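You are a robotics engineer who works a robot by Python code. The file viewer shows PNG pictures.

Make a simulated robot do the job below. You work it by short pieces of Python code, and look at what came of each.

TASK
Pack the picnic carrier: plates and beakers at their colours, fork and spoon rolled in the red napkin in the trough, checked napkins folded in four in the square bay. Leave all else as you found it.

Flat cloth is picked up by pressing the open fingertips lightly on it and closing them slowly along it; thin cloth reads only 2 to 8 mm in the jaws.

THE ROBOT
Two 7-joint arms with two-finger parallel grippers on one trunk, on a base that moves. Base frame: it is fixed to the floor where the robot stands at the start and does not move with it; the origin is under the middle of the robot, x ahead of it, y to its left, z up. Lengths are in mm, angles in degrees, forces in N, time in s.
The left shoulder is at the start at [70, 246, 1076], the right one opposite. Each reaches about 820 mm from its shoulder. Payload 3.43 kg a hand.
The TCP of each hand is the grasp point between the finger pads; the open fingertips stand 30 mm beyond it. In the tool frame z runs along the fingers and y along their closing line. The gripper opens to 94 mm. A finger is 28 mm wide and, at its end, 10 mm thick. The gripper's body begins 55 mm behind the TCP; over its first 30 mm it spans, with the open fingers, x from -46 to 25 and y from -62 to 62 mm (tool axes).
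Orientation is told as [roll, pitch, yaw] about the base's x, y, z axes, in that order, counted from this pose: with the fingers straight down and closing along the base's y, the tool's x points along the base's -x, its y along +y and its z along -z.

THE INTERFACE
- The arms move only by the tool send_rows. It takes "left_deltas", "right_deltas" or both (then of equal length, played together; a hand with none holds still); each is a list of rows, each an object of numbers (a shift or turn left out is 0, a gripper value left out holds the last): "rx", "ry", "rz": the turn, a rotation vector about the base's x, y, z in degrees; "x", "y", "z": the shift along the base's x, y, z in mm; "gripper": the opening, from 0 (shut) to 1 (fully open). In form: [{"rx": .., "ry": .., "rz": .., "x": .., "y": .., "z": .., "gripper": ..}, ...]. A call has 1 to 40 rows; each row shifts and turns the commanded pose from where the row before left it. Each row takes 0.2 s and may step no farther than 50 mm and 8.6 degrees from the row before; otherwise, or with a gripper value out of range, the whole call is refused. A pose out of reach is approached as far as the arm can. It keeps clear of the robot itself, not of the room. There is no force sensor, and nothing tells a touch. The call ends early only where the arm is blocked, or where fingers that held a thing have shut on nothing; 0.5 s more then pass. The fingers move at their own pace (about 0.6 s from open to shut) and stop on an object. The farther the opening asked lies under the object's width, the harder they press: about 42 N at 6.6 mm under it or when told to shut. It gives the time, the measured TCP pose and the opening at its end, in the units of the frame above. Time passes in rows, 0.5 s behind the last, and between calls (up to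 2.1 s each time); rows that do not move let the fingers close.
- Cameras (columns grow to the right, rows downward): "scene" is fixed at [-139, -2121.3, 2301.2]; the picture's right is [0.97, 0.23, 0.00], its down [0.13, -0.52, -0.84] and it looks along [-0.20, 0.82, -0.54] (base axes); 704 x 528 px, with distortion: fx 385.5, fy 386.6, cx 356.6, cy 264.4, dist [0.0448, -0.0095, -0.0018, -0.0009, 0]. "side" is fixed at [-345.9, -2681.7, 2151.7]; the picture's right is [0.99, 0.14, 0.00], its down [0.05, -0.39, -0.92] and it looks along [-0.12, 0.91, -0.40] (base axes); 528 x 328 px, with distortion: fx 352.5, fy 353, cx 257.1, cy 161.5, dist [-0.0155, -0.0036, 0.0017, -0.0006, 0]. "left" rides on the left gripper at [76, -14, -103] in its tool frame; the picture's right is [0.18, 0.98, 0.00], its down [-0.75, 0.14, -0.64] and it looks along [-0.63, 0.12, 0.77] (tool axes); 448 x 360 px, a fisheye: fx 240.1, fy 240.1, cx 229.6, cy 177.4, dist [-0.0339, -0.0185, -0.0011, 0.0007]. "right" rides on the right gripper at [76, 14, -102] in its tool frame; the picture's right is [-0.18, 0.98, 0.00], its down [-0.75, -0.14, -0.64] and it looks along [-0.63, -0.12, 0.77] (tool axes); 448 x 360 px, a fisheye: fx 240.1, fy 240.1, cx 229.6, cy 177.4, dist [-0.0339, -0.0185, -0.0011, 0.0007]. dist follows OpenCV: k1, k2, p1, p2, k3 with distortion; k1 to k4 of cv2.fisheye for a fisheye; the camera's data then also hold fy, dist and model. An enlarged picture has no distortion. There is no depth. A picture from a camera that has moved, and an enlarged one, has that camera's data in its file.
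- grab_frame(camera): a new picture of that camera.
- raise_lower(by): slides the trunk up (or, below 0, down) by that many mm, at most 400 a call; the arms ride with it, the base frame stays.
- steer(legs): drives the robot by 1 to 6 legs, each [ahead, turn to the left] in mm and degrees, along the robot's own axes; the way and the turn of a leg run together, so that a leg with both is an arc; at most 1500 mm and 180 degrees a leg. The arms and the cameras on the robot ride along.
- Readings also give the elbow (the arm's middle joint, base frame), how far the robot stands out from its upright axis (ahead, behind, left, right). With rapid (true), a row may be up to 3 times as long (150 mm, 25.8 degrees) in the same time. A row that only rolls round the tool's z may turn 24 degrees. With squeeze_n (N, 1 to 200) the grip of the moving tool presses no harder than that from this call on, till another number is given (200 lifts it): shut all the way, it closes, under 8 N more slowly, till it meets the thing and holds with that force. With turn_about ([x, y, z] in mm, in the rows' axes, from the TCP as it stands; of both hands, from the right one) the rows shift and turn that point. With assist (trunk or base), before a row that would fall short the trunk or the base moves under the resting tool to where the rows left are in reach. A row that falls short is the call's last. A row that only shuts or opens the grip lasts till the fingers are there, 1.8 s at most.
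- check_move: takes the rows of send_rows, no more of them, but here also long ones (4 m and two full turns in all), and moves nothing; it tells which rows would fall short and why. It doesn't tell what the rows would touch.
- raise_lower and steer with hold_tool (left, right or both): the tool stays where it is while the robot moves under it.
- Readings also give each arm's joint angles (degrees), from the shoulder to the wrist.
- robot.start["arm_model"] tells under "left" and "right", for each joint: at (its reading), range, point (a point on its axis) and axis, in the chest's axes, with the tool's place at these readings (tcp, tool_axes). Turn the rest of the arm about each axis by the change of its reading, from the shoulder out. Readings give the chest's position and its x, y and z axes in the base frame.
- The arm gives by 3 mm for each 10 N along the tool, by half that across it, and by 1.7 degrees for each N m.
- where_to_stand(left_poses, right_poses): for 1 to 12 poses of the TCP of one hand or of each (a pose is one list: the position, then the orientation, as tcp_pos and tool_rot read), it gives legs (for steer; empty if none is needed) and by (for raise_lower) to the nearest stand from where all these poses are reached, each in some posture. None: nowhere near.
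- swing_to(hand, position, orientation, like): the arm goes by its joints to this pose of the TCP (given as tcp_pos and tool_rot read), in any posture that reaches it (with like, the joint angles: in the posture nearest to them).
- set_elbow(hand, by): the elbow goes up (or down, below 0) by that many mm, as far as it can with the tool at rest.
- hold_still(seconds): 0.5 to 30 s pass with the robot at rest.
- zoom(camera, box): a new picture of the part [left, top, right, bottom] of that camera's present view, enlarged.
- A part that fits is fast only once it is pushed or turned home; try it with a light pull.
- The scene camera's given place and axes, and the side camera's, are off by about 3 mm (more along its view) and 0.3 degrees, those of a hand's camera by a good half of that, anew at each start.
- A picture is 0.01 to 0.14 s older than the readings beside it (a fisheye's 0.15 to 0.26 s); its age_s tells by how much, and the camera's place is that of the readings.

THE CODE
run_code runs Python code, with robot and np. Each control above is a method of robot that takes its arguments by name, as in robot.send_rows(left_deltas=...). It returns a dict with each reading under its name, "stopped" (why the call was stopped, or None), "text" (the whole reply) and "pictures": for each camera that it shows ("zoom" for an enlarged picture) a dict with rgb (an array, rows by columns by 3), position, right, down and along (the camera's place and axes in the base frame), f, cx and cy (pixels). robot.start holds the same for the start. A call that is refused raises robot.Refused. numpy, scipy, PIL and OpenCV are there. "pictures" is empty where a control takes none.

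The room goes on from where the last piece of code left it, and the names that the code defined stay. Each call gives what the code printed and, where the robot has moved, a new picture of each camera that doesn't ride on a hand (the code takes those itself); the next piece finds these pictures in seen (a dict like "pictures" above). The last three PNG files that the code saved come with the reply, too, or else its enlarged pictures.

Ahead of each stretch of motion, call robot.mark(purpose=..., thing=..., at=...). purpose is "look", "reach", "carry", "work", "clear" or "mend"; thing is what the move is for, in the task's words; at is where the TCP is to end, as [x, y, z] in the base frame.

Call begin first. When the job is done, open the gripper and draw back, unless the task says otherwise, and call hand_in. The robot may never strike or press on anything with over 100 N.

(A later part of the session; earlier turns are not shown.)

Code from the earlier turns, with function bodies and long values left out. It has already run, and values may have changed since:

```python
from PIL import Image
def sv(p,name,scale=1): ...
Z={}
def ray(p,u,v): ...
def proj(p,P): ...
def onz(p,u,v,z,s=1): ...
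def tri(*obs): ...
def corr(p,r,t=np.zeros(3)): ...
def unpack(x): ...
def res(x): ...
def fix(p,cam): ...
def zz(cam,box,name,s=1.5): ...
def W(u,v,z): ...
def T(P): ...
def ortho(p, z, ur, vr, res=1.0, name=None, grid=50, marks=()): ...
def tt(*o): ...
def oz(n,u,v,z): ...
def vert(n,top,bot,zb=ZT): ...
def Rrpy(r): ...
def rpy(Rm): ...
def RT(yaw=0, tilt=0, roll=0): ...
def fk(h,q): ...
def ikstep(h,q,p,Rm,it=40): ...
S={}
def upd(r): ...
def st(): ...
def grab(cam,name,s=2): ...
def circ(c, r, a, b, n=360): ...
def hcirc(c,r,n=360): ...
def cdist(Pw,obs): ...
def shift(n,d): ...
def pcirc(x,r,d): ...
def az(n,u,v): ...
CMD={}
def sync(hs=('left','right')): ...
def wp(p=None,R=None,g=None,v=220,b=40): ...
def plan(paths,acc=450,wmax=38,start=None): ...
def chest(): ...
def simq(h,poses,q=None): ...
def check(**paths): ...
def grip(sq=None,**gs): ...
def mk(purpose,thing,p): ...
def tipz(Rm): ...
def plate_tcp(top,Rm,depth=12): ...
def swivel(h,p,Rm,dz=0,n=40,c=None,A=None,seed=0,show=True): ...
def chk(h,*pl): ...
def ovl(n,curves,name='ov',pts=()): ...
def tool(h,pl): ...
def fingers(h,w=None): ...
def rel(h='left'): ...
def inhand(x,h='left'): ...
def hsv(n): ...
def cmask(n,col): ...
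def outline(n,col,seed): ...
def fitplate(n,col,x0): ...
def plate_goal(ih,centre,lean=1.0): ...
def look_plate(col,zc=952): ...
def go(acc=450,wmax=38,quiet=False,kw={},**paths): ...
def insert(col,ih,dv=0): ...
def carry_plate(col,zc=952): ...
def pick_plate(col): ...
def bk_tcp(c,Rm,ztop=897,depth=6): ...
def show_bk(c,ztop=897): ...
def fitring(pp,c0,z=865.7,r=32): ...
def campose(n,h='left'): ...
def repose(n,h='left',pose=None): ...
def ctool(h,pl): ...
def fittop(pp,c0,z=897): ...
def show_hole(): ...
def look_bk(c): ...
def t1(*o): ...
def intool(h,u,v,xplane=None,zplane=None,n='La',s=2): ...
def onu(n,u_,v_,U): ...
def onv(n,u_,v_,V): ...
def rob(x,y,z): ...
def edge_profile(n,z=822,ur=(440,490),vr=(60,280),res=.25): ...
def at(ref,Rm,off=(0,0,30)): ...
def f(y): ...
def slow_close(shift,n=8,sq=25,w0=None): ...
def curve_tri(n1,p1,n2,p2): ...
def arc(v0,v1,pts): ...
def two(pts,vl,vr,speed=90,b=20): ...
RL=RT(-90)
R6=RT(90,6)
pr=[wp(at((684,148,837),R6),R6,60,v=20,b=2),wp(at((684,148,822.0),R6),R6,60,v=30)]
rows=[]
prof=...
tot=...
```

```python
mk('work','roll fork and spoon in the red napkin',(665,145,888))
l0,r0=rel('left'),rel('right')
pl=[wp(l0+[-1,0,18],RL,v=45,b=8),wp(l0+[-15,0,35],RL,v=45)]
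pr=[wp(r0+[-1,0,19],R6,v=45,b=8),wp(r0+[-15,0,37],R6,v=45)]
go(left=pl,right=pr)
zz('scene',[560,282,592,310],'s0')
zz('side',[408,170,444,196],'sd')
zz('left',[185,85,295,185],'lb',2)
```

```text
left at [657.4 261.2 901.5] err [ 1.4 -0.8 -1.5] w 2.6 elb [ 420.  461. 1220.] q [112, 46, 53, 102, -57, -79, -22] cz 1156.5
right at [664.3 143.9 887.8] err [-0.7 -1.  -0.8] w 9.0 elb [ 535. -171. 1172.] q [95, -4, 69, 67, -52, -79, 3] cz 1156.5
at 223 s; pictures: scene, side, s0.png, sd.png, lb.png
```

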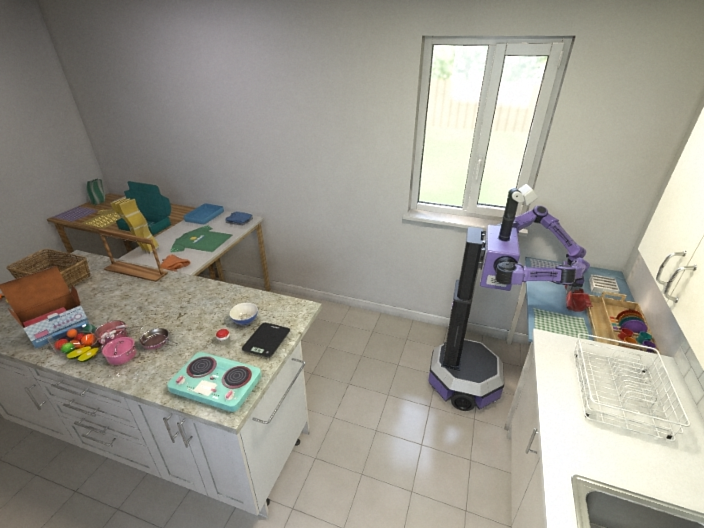

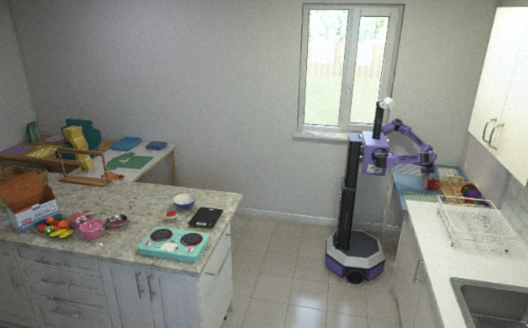

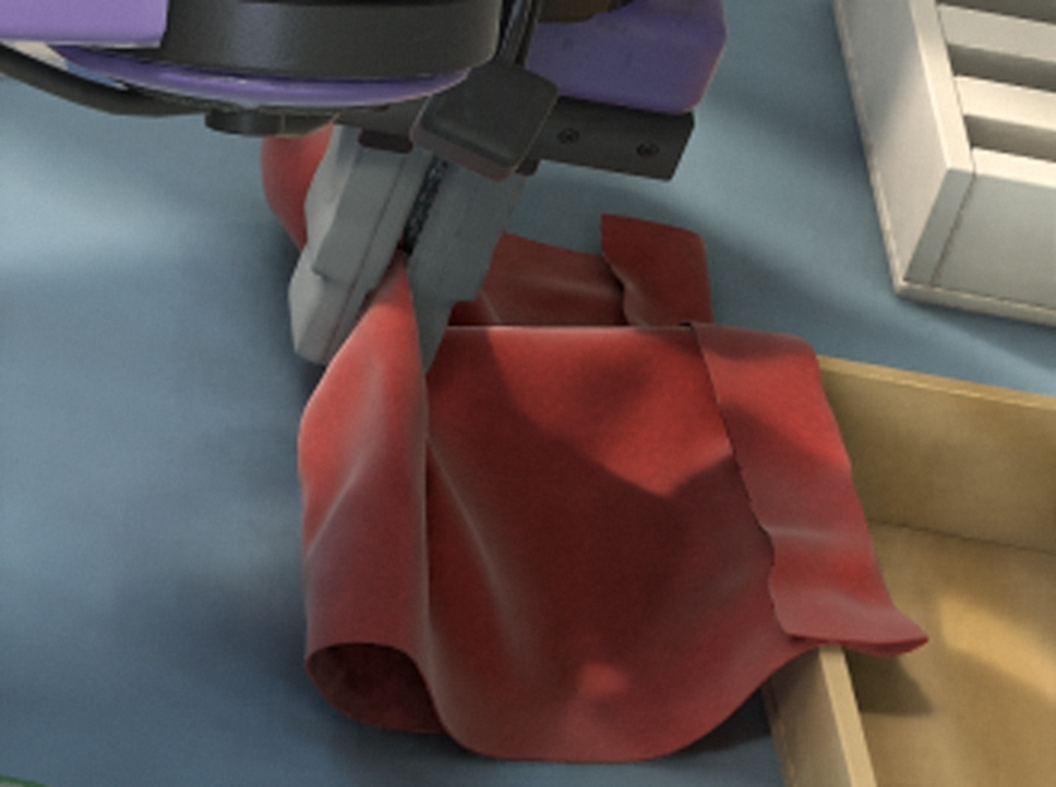

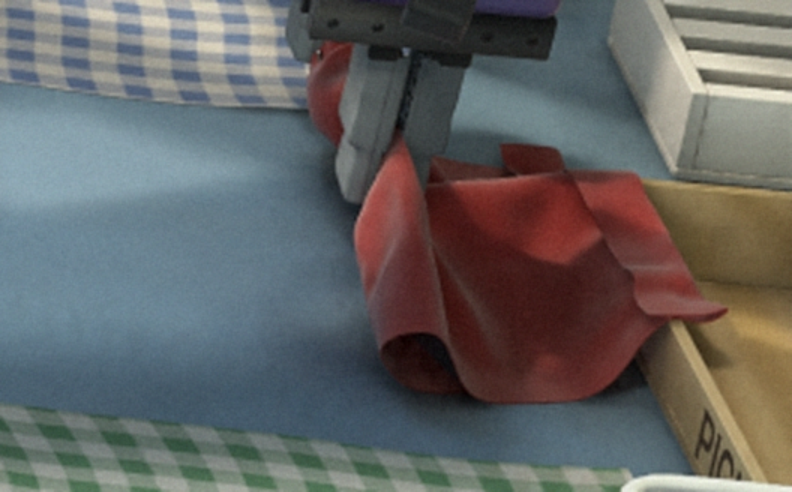

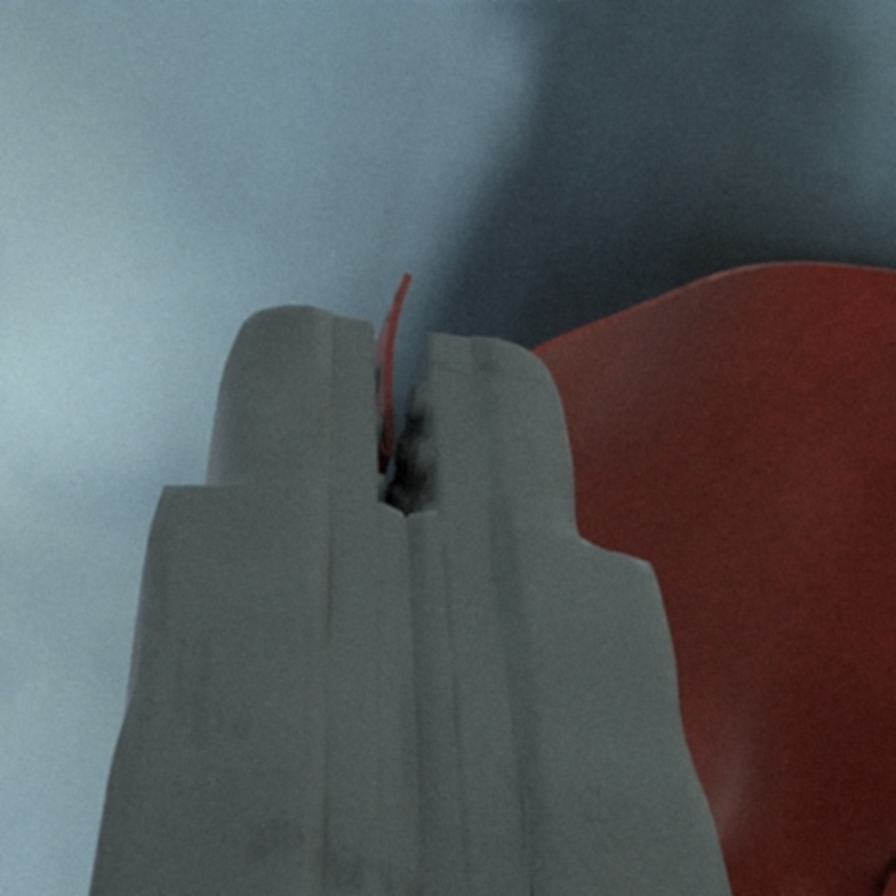

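```python
OFF=rel('left')-rel('right'); print(OFF)
def both(pts,speed=110,b=25):
    return dict(left=[wp(np.array((u_,145-0.1,z_))+OFF,RL,v=speed,b=b) for u_,z_ in pts],right=[wp((u_,145-0.1,z_),R6,v=speed,b=b) for u_,z_ in pts])
print(rel('right'))
P=both([(645,935),(590,990),(535,1005)])
check(**P)
```

```text
[ -9.   117.14  14.36]
[665.   144.86 888.64]
left rows 10 qmin [113.  47.  50. 104. -56. -99. -21.] qmax [139.  67.  53. 133. -43. -80.  -4.] err 0.1 elbow v 465.0 519.0 z 1224.0
right rows 10 qmin [ 96.  -4.  69.  68. -51. -83.   4.] qmax [115.   2.  75.  97. -43. -79.  25.] err 0.1 elbow v -201.0 -172.0 z 1177.0
every row is in reach
at 223 s; pictures: scene, side
```

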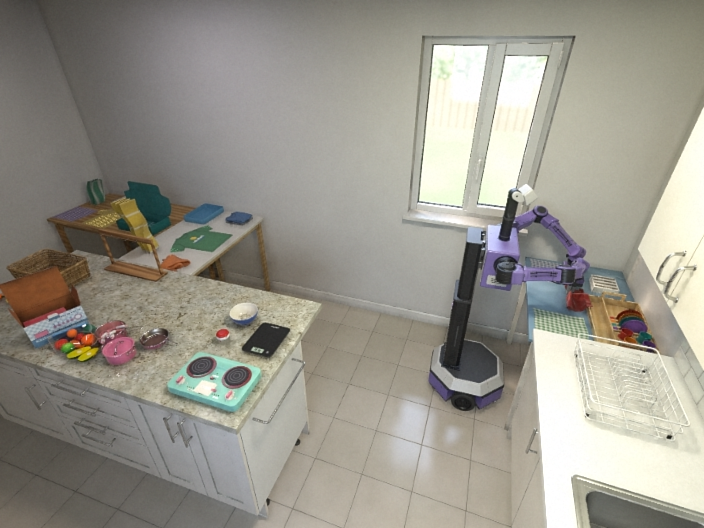

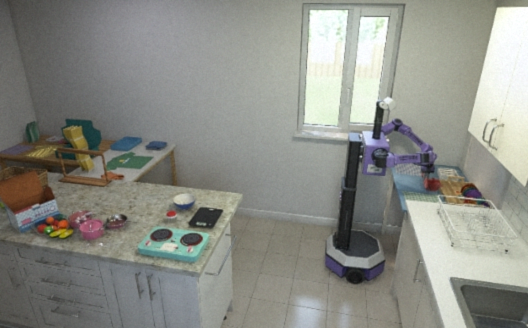

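```python
mk('work','roll fork and spoon in the red napkin',(535,145,1005))
go(**P)
zz('scene',[530,255,610,320],'s0')
zz('side',[390,150,445,196],'sd')
grab('left','L0'); grab('right','R0')
def hands():
    Image.fromarray(np.hstack([Z['L0']['rgb'],Z['R0']['rgb']])).resize((1344,540),Image.BICUBIC).save('both.png')
sv(Z['s0'],'s0.png',1.5); sv(Z['sd'],'sd.png',1.5); hands()
```

```text
left at [ 527.5  261.  1017.6] err [ 1.5 -1.1 -1.8] w 2.6 elb [ 315.  518. 1246.] q [138, 66, 50, 133, -44, -98, -4] cz 1157.4
right at [ 534.3  144.  1003.8] err [-0.7 -0.9 -1.2] w 9.0 elb [ 518. -202. 1270.] q [114, 2, 76, 97, -44, -81, 25] cz 1157.4
at 229 s; pictures: scene, side, s0.png, sd.png, both.png
```

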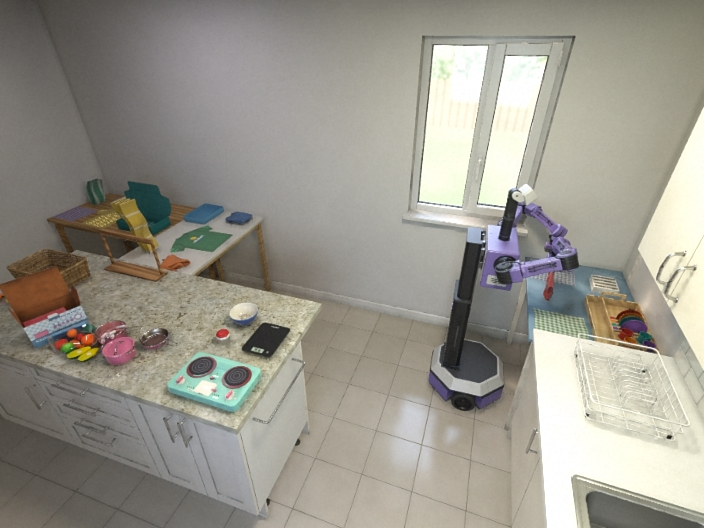

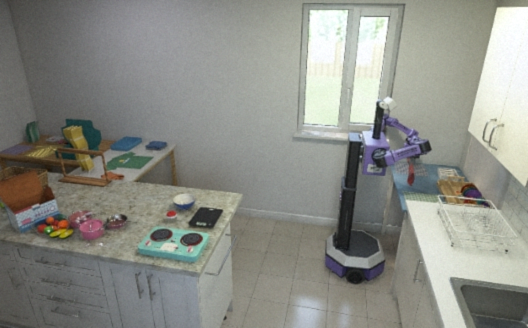

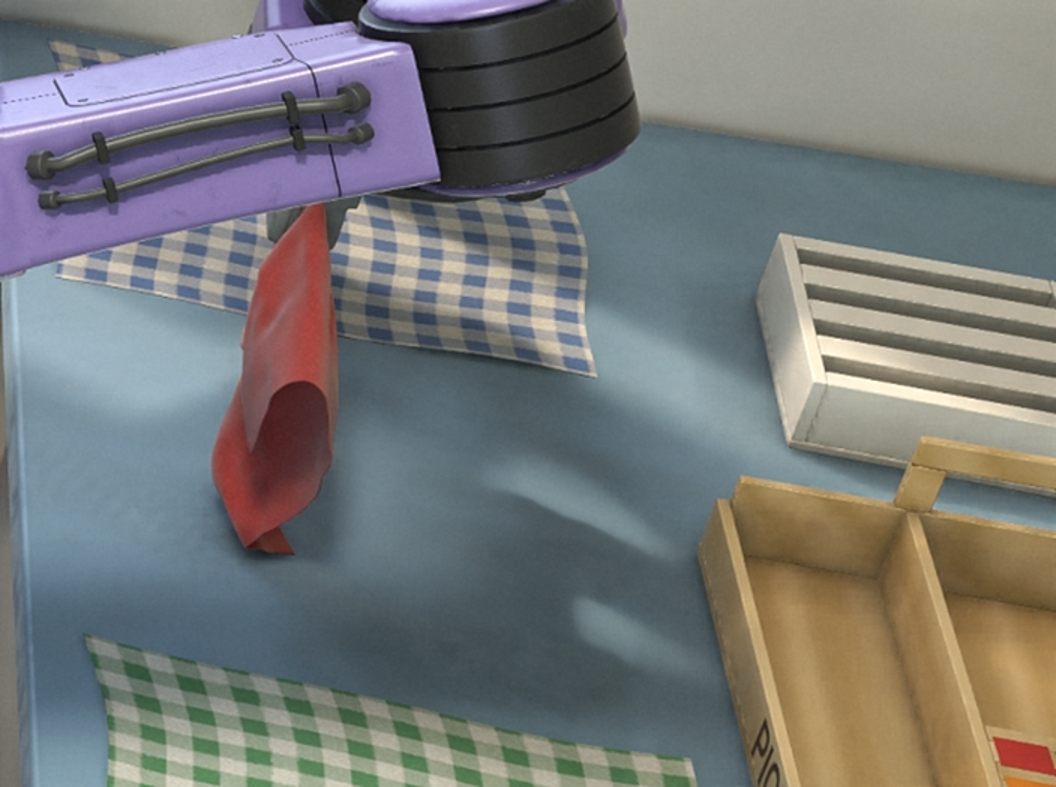

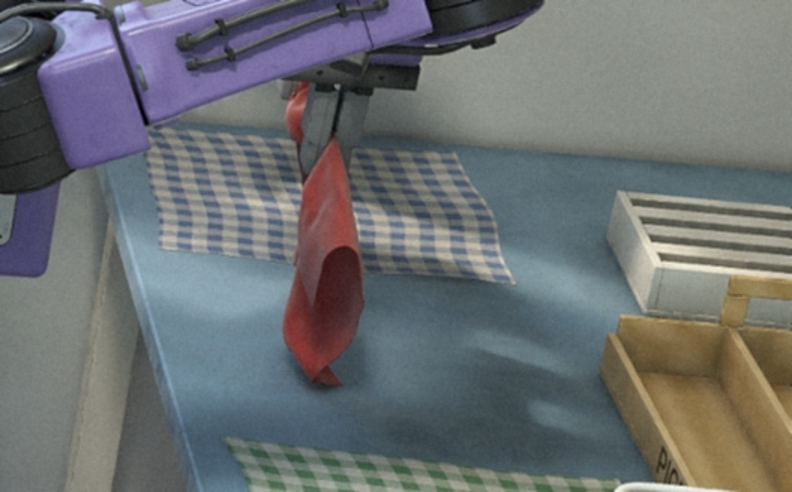

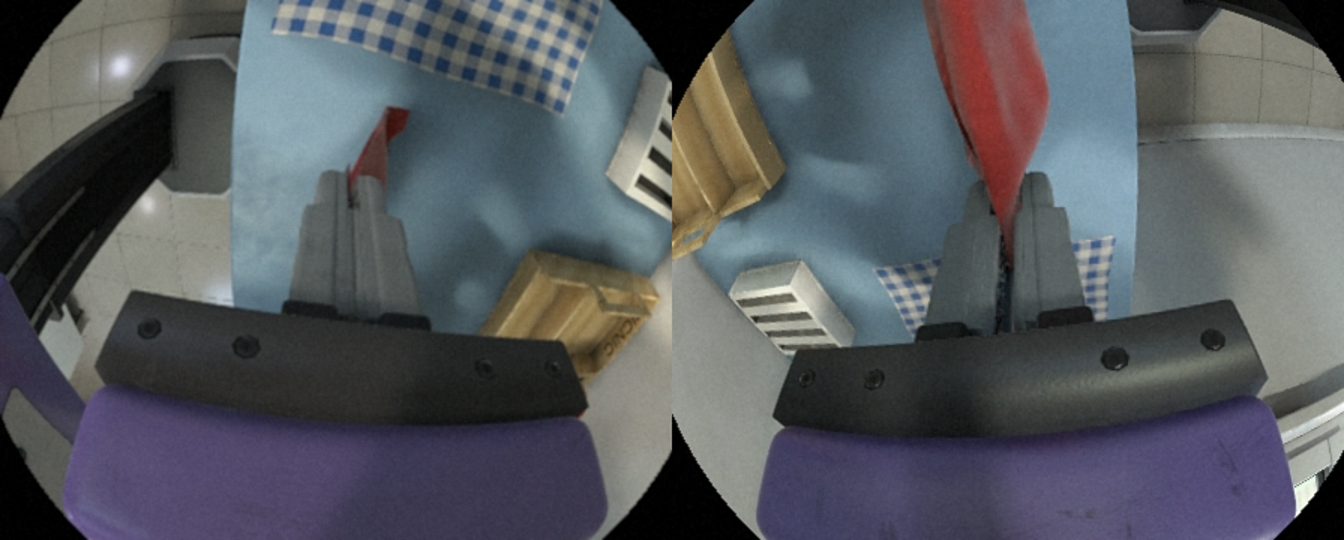

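```python
print(tt(('s0',294,554),('sd',342,385)), tt(('s0',249,451),('sd',311,305)))
for v in (10,30,50,70,90): print(v,onv('s0',294,554,v),onv('sd',342,385,v),'|',onv('s0',249,451,v),onv('sd',311,305,v))
zz('scene',[538,276,562,304],'s0')
zz('left',[215,55,295,135],'lb',2)
zz('right',[140,0,280,140],'rb',2)
```

```text
(array([561.,  84., 827.]), [1.2, 1.2]) (array([518.,  41., 911.]), [0.3, 0.3])
10 [546.   10.  875.9] [542.9  10.  862.1] | [512.4  10.  930.5] [511.4  10.  924.8]
30 [550.4  30.  862.5] [547.5  30.  852.6] | [516.5  30.  917.7] [515.7  30.  915.8]
50 [554.8  50.  849.2] [552.   50.  843.1] | [520.6  50.  904.8] [520.1  50.  906.7]
70 [559.2  70.  835.8] [556.6  70.  833.6] | [524.7  70.  892. ] [524.4  70.  897.7]
90 [563.6  90.  822.4] [561.1  90.  824. ] | [528.8  90.  879.1] [528.7  90.  888.7]
at 234 s; pictures: s0.png, lb.png, rb.png
```

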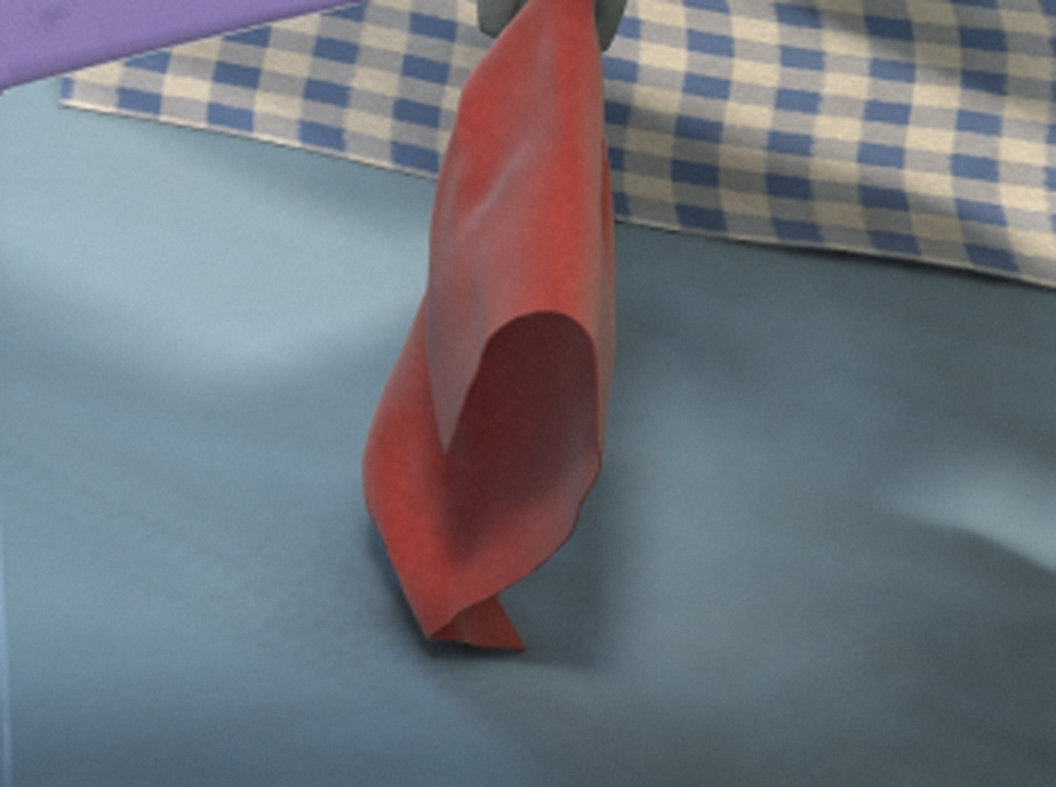

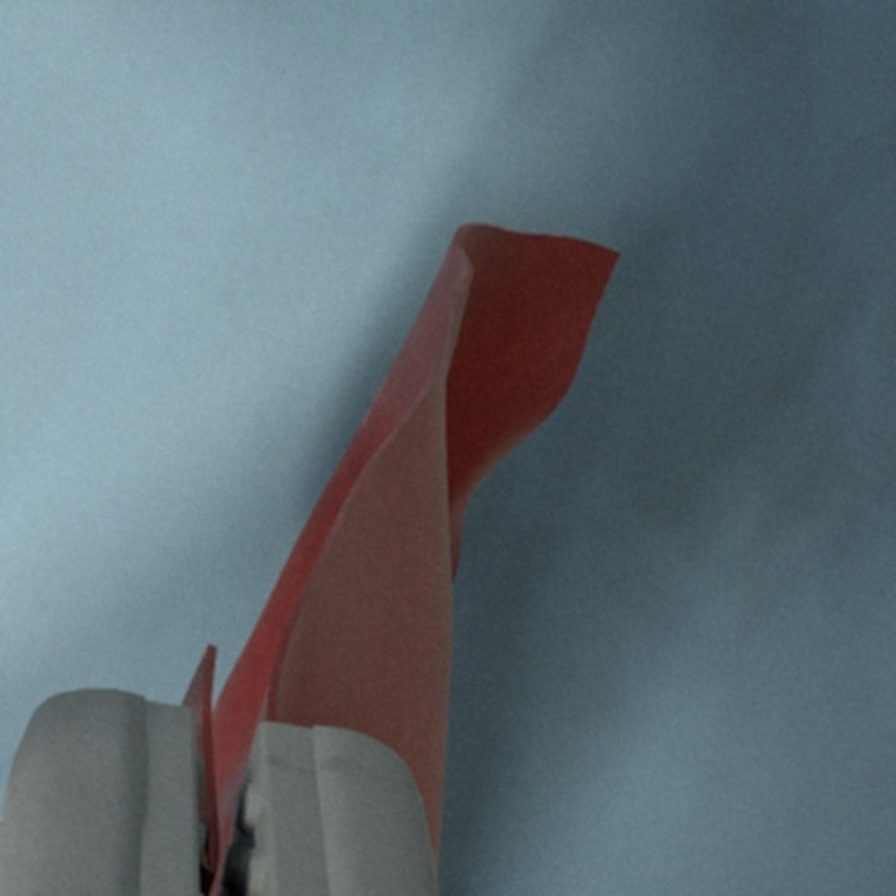

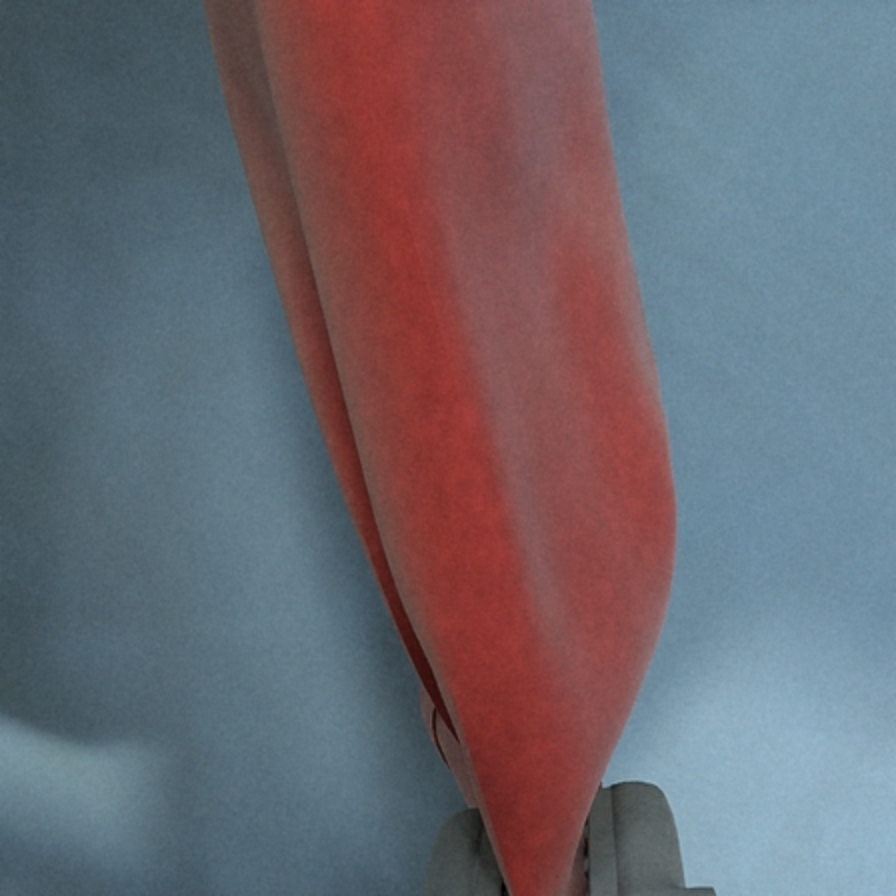

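```python
P=both([(565,1003),(610,965),(660,905),(684,872),(692,861)],speed=90,b=20)
check(**P)
mk('work','roll fork and spoon in the red napkin',(692,145,861))
go(**P)
zz('scene',[535,270,605,322],'s0')
zz('side',[395,160,445,196],'sd')
grab('left','L0'); grab('right','R0')
sv(Z['s0'],'s0.png',1.5); sv(Z['sd'],'sd.png',1.5); hands()
```

```text
left rows 14 qmin [106.  42.  50.  94. -58. -98. -26.] qmax [137.  66.  53. 131. -43. -76.  -5.] err 0.1 elbow v 446.0 517.0 z 1205.0
right rows 14 qmin [ 90.  -7.  69.  56. -53. -83.  -3.] qmax [114.   2.  75.  96. -43. -79.  24.] err 0.2 elbow v -202.0 -154.0 z 1145.0
every row is in reach
left at [685.1 262.1 874.3] err [ 2.1  0.  -1.1] w 2.6 elb [ 441.  443. 1207.] q [107, 42, 52, 94, -57, -75, -27] cz 1155.8
right at [691.4 144.  860. ] err [-0.6 -0.9 -1. ] w 6.1 elb [ 530. -155. 1145.] q [90, -7, 69, 57, -53, -79, -3] cz 1155.8
at 241 s; pictures: scene, side, s0.png, sd.png, both.png
```

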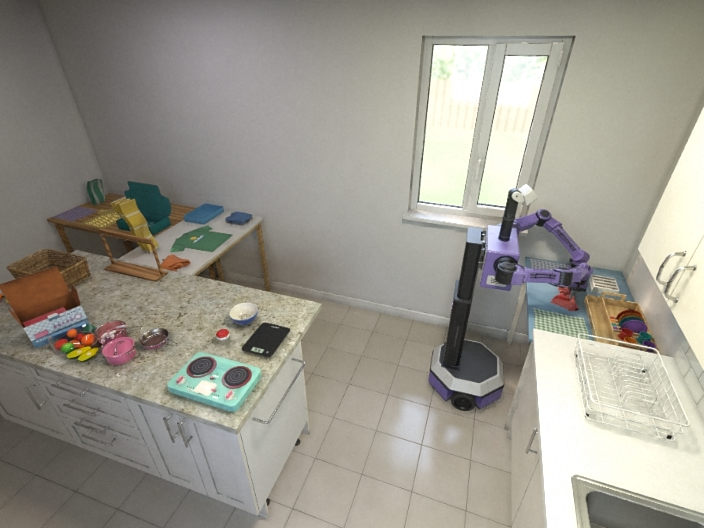

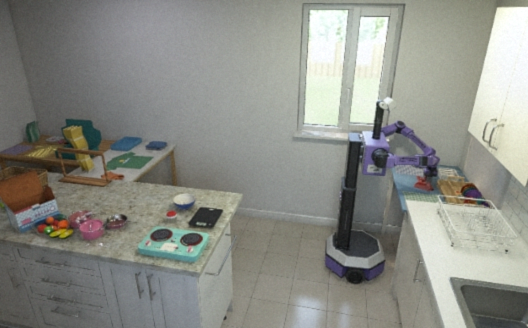

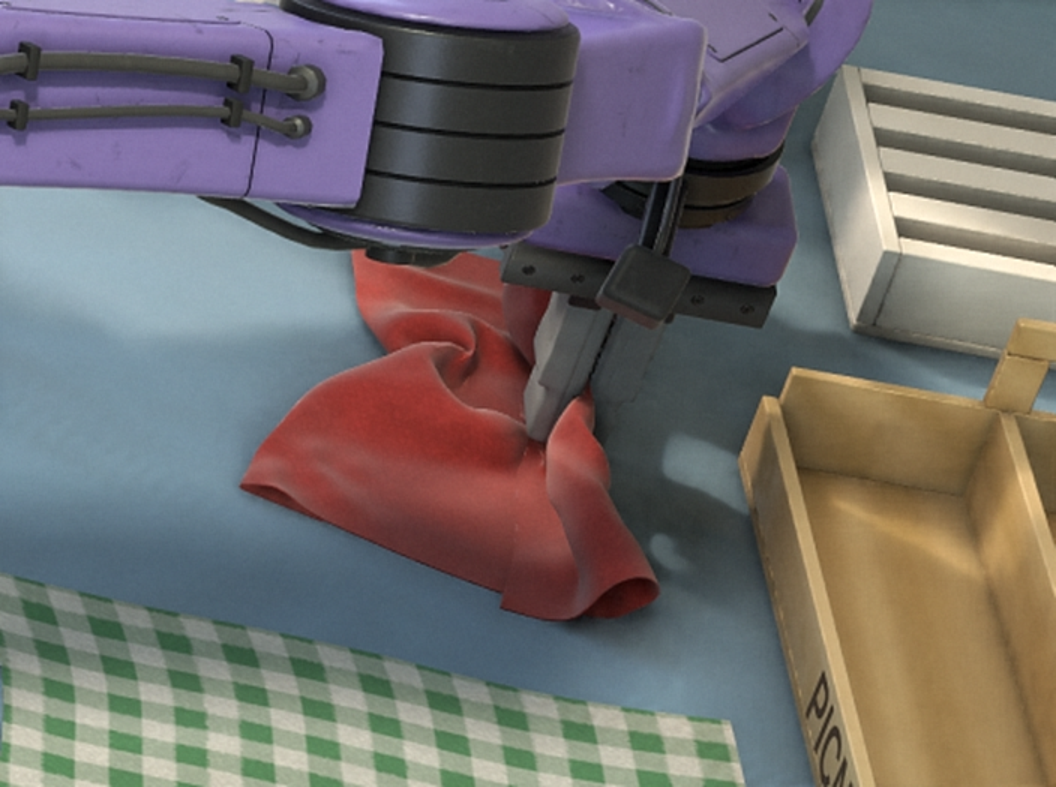

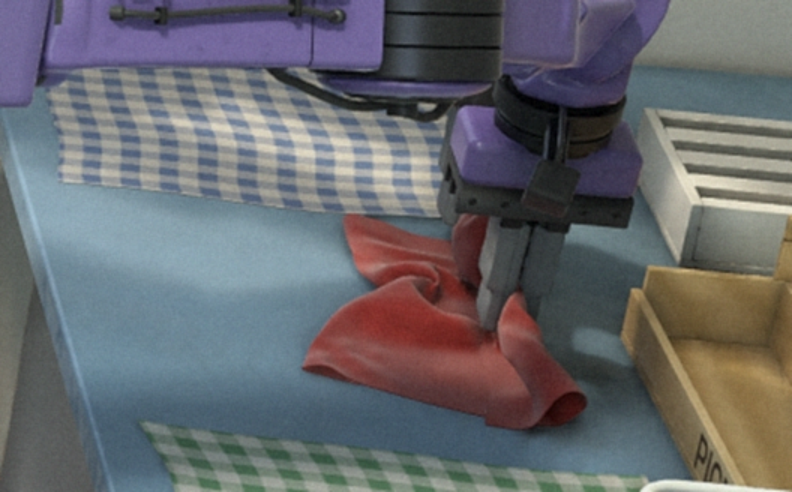

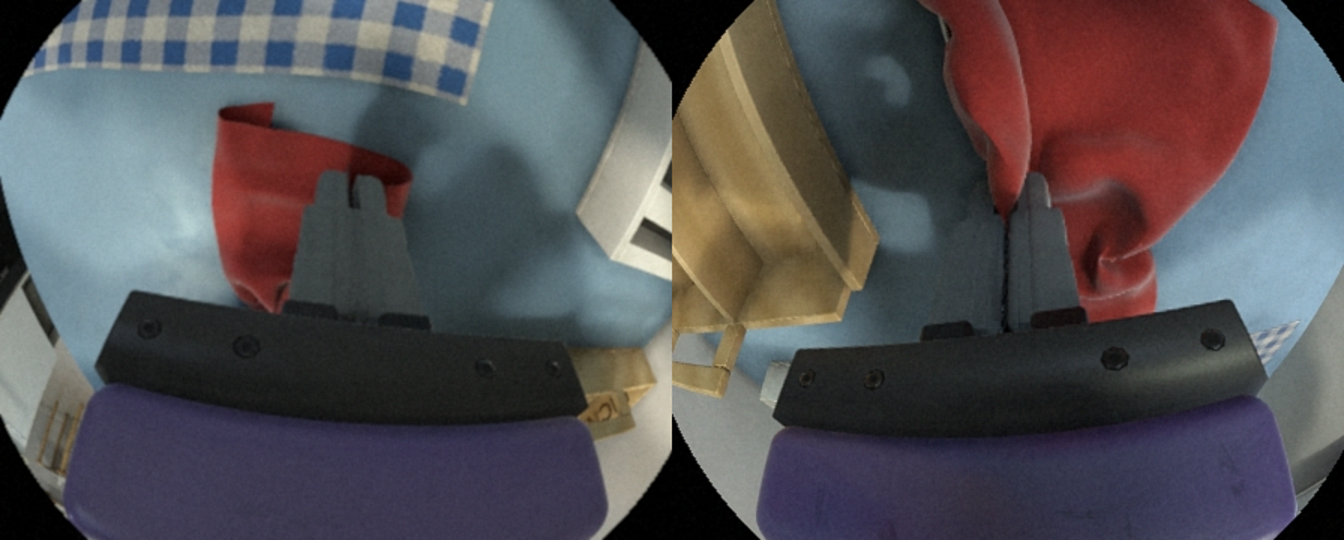

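```python
zz('right',[140,0,260,120],'rb',2)
zz('scene',[560,288,595,316],'s0')
grab('left','L0')
repose('L0','left',(np.array(S['left_tcp_pos']),Rrpy(S['left_tool_rot'])))
zz('scene',[545,275,600,320],'sx')
a=ortho(Z['sx'],823,(520,760),(-10,320),0.4,'oa',grid=20)
sv(Z['rb'],'rb.png',2); sv(Z['s0'],'s0.png',1.5); Image.open('oa.png').save('oa2.png')
```

```text
at 241 s; pictures: rb.png, s0.png, oa2.png
```

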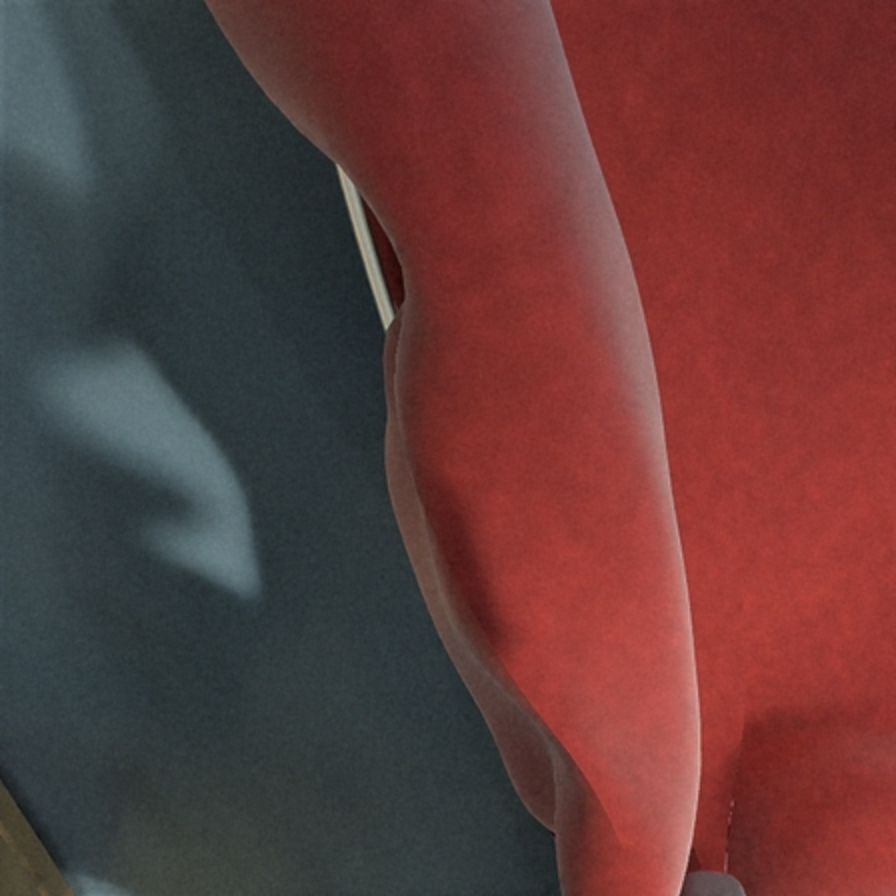

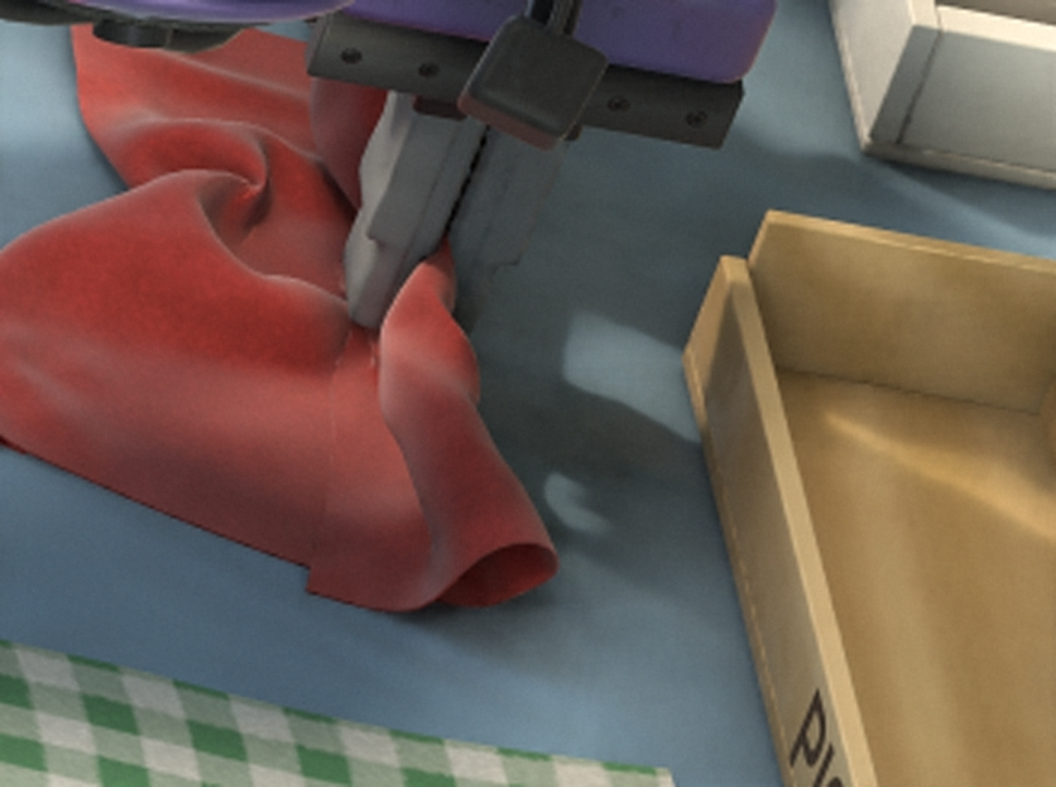

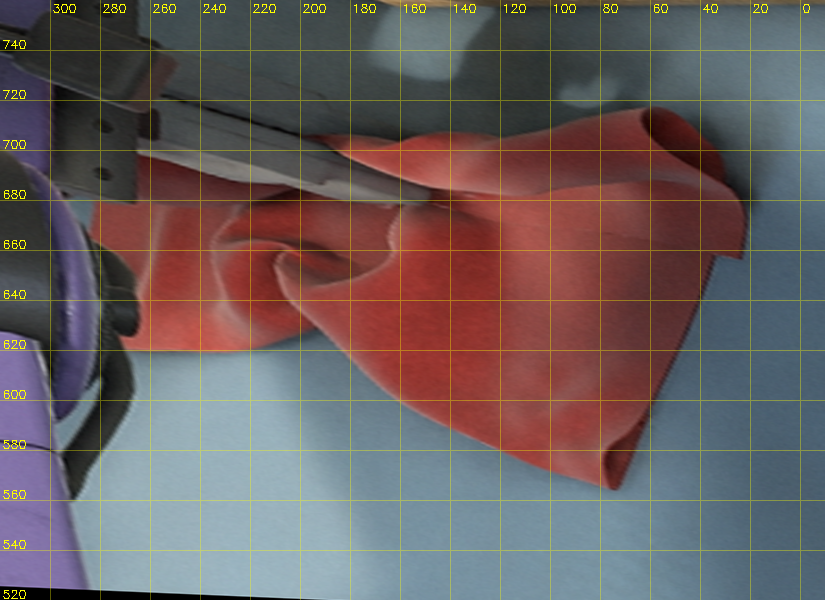

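```python
for px in [(340,168),(388,328)]:
    print([oz('rb',*px,z).tolist() for z in (823,828,835)])
zz('right',[175,10,205,60],'rb',2)
a=ortho(Z['L0'],823,(580,740),(170,320),0.25,'oa',grid=20)
grab('right','R0')
```

```text
[[702.8, 63.2, 823.0], [701.8, 63.0, 828.0], [700.4, 62.8, 835.0]]
[[702.7, 74.6, 823.0], [701.7, 74.0, 828.0], [700.3, 73.1, 835.0]]
at 241 s; pictures: rb.png, oa.png, R0.png
```

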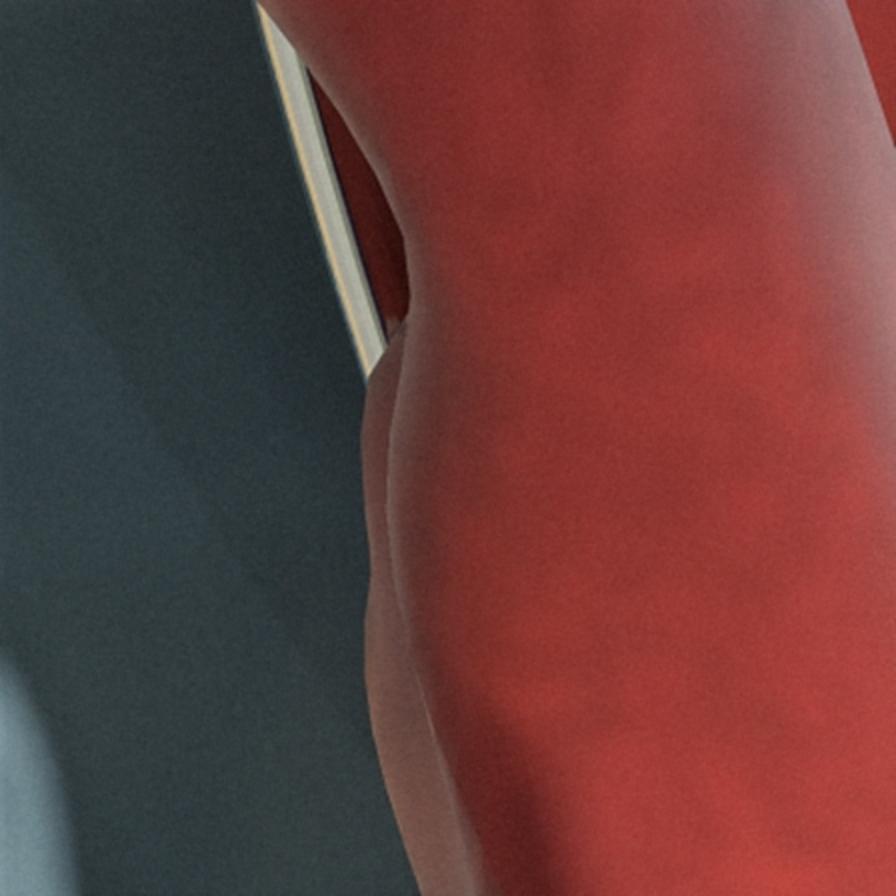

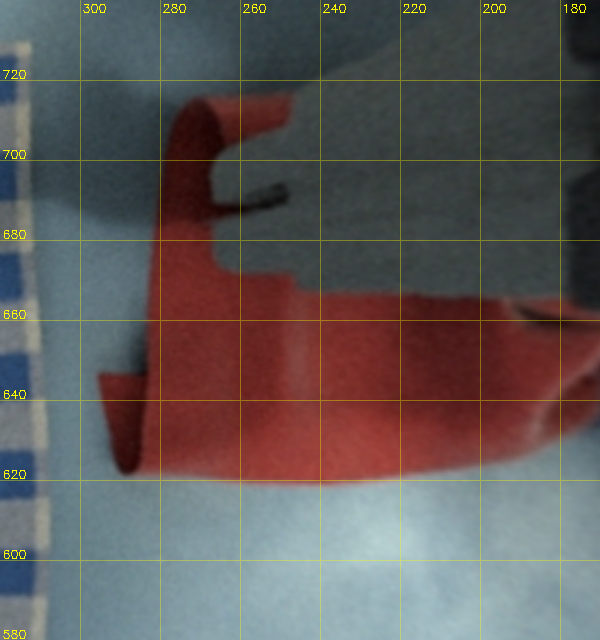

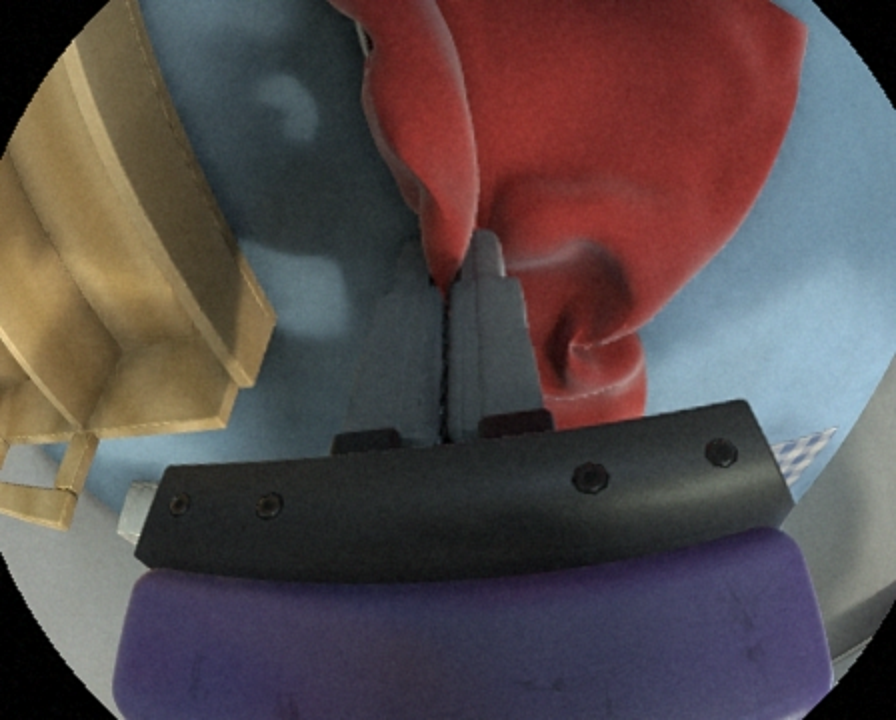

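```python
mk('clear','red napkin',(712,272,935))
l0=rel('left')
pl=[wp(l0+[0,1,0.5],RL,22,v=5,b=0),wp(l0+[0,4,30],RL,36,v=70,b=10),wp((712,272,935),RL,80,v=120)]
check(left=pl)
go(left=pl)
grab('left','L0')
zz('left',[130,70,330,230],'lb',2)
zz('scene',[545,275,600,320],'s0')
```

```text
left rows 7 qmin [107.  41.  52.  88. -57. -84. -29.] qmax [112.  43.  55.  96. -48. -75. -26.] err 0.2 elbow v 439.0 449.0 z 1207.0
every row is in reach
left at [713.  271.5 933.8] err [ 1.  -0.5 -1.2] w 80.3 elb [ 440.  439. 1225.] q [111, 41, 56, 88, -48, -84, -29] cz 1156.9
at 247 s; pictures: scene, side, L0.png, lb.png, s0.png
```

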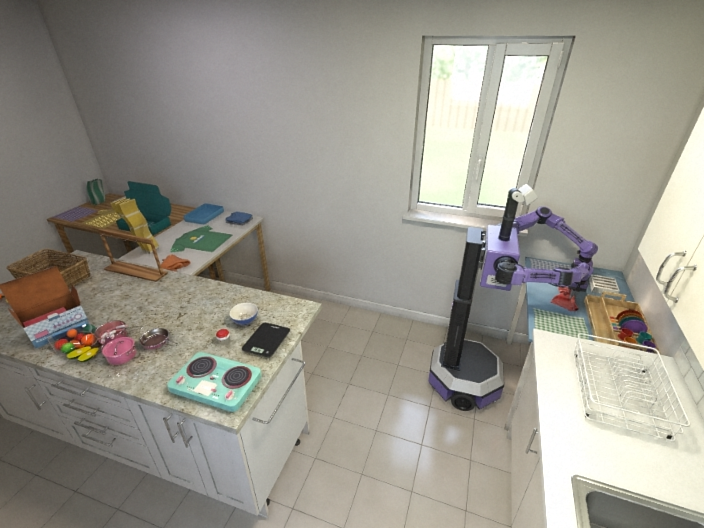

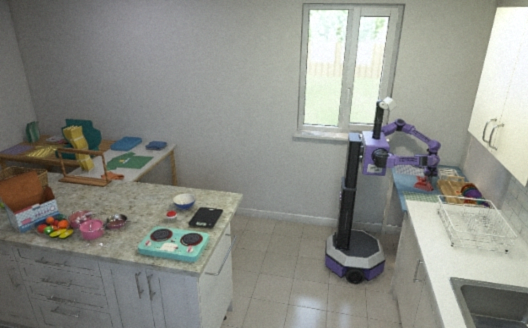

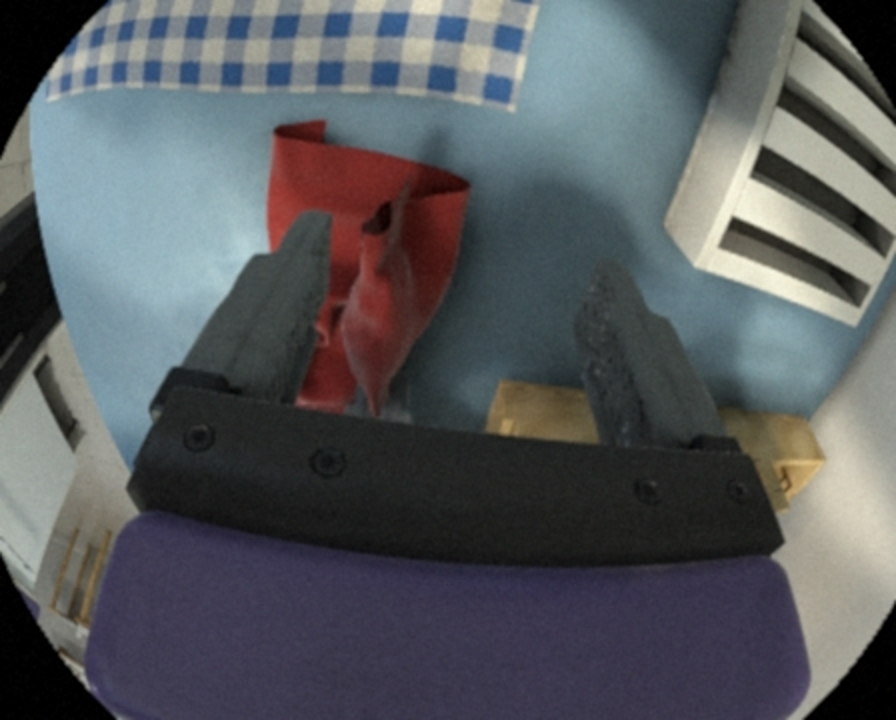

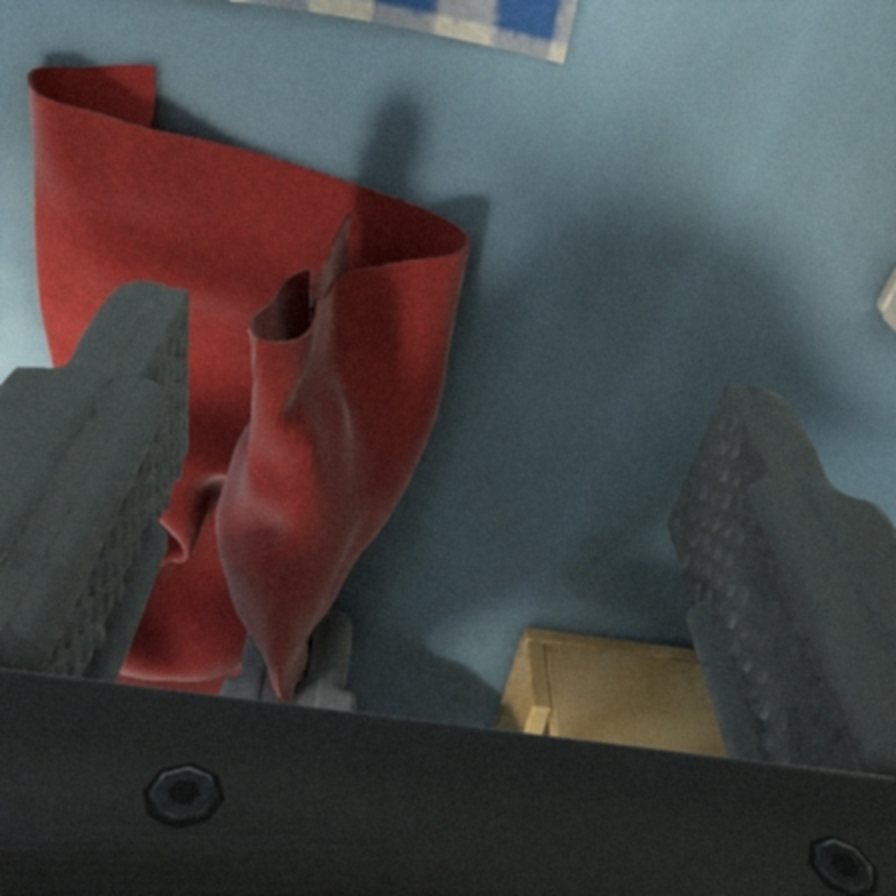

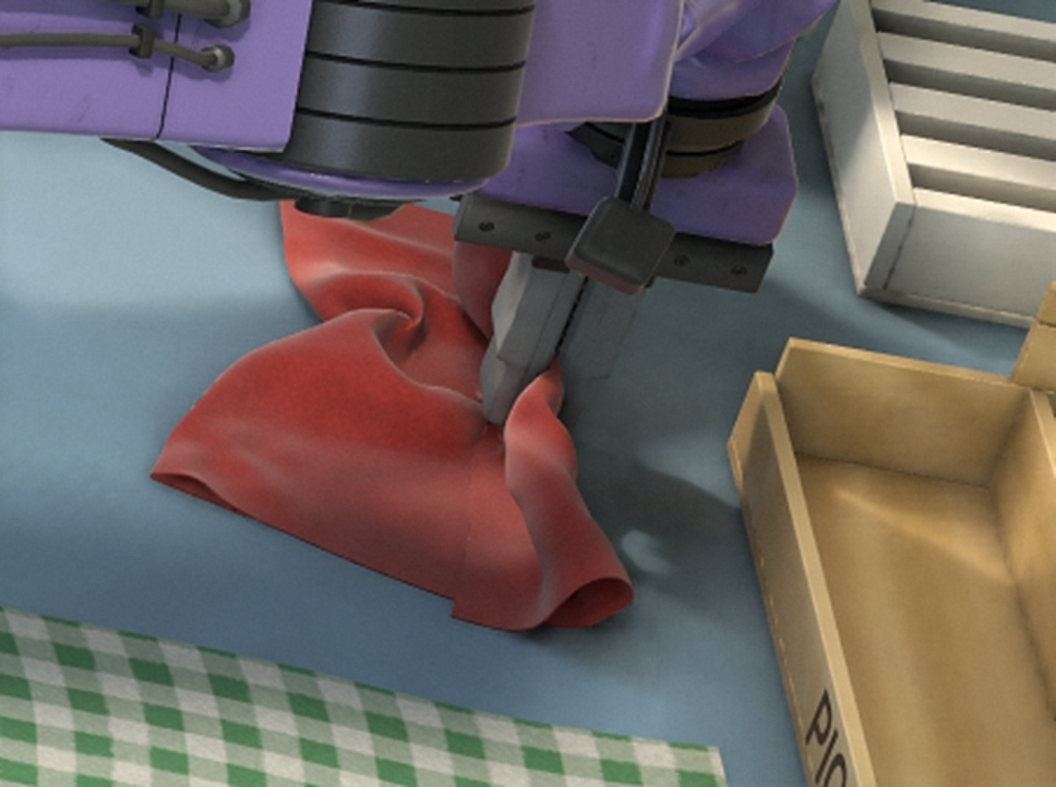

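```python
mk('reach','red napkin',(628,258,850.8))
pl=[wp((650,264,930),RL,40,v=140,b=20),wp((628,258,885),RL,27,v=110,b=10),wp((628,258,850.8),RL,27,v=45)]
check(left=pl)
go(left=pl)
grab('left','L0')
slow_close(dict(left=(0,0,0)),n=6,sq=25)
zz('left',[170,70,300,190],'lb',2)
zz('scene',[545,275,600,320],'s0')
```

```text
left rows 10 qmin [108.  42.  49.  91. -66. -84. -28.] qmax [115.  49.  55. 109. -49. -71. -19.] err 0.2 elbow v 444.0 471.0 z 1203.0
every row is in reach
left at [629.9 257.  851.1] err [ 1.9 -1.   0.3] w 32.0 elb [ 423.  464. 1205.] q [108, 47, 49, 106, -65, -71, -20] cz 1155.8
left width 2.6 at [629.9 257.1 851.2] None
at 256 s; pictures: scene, side, L0.png, lb.png, s0.png
```

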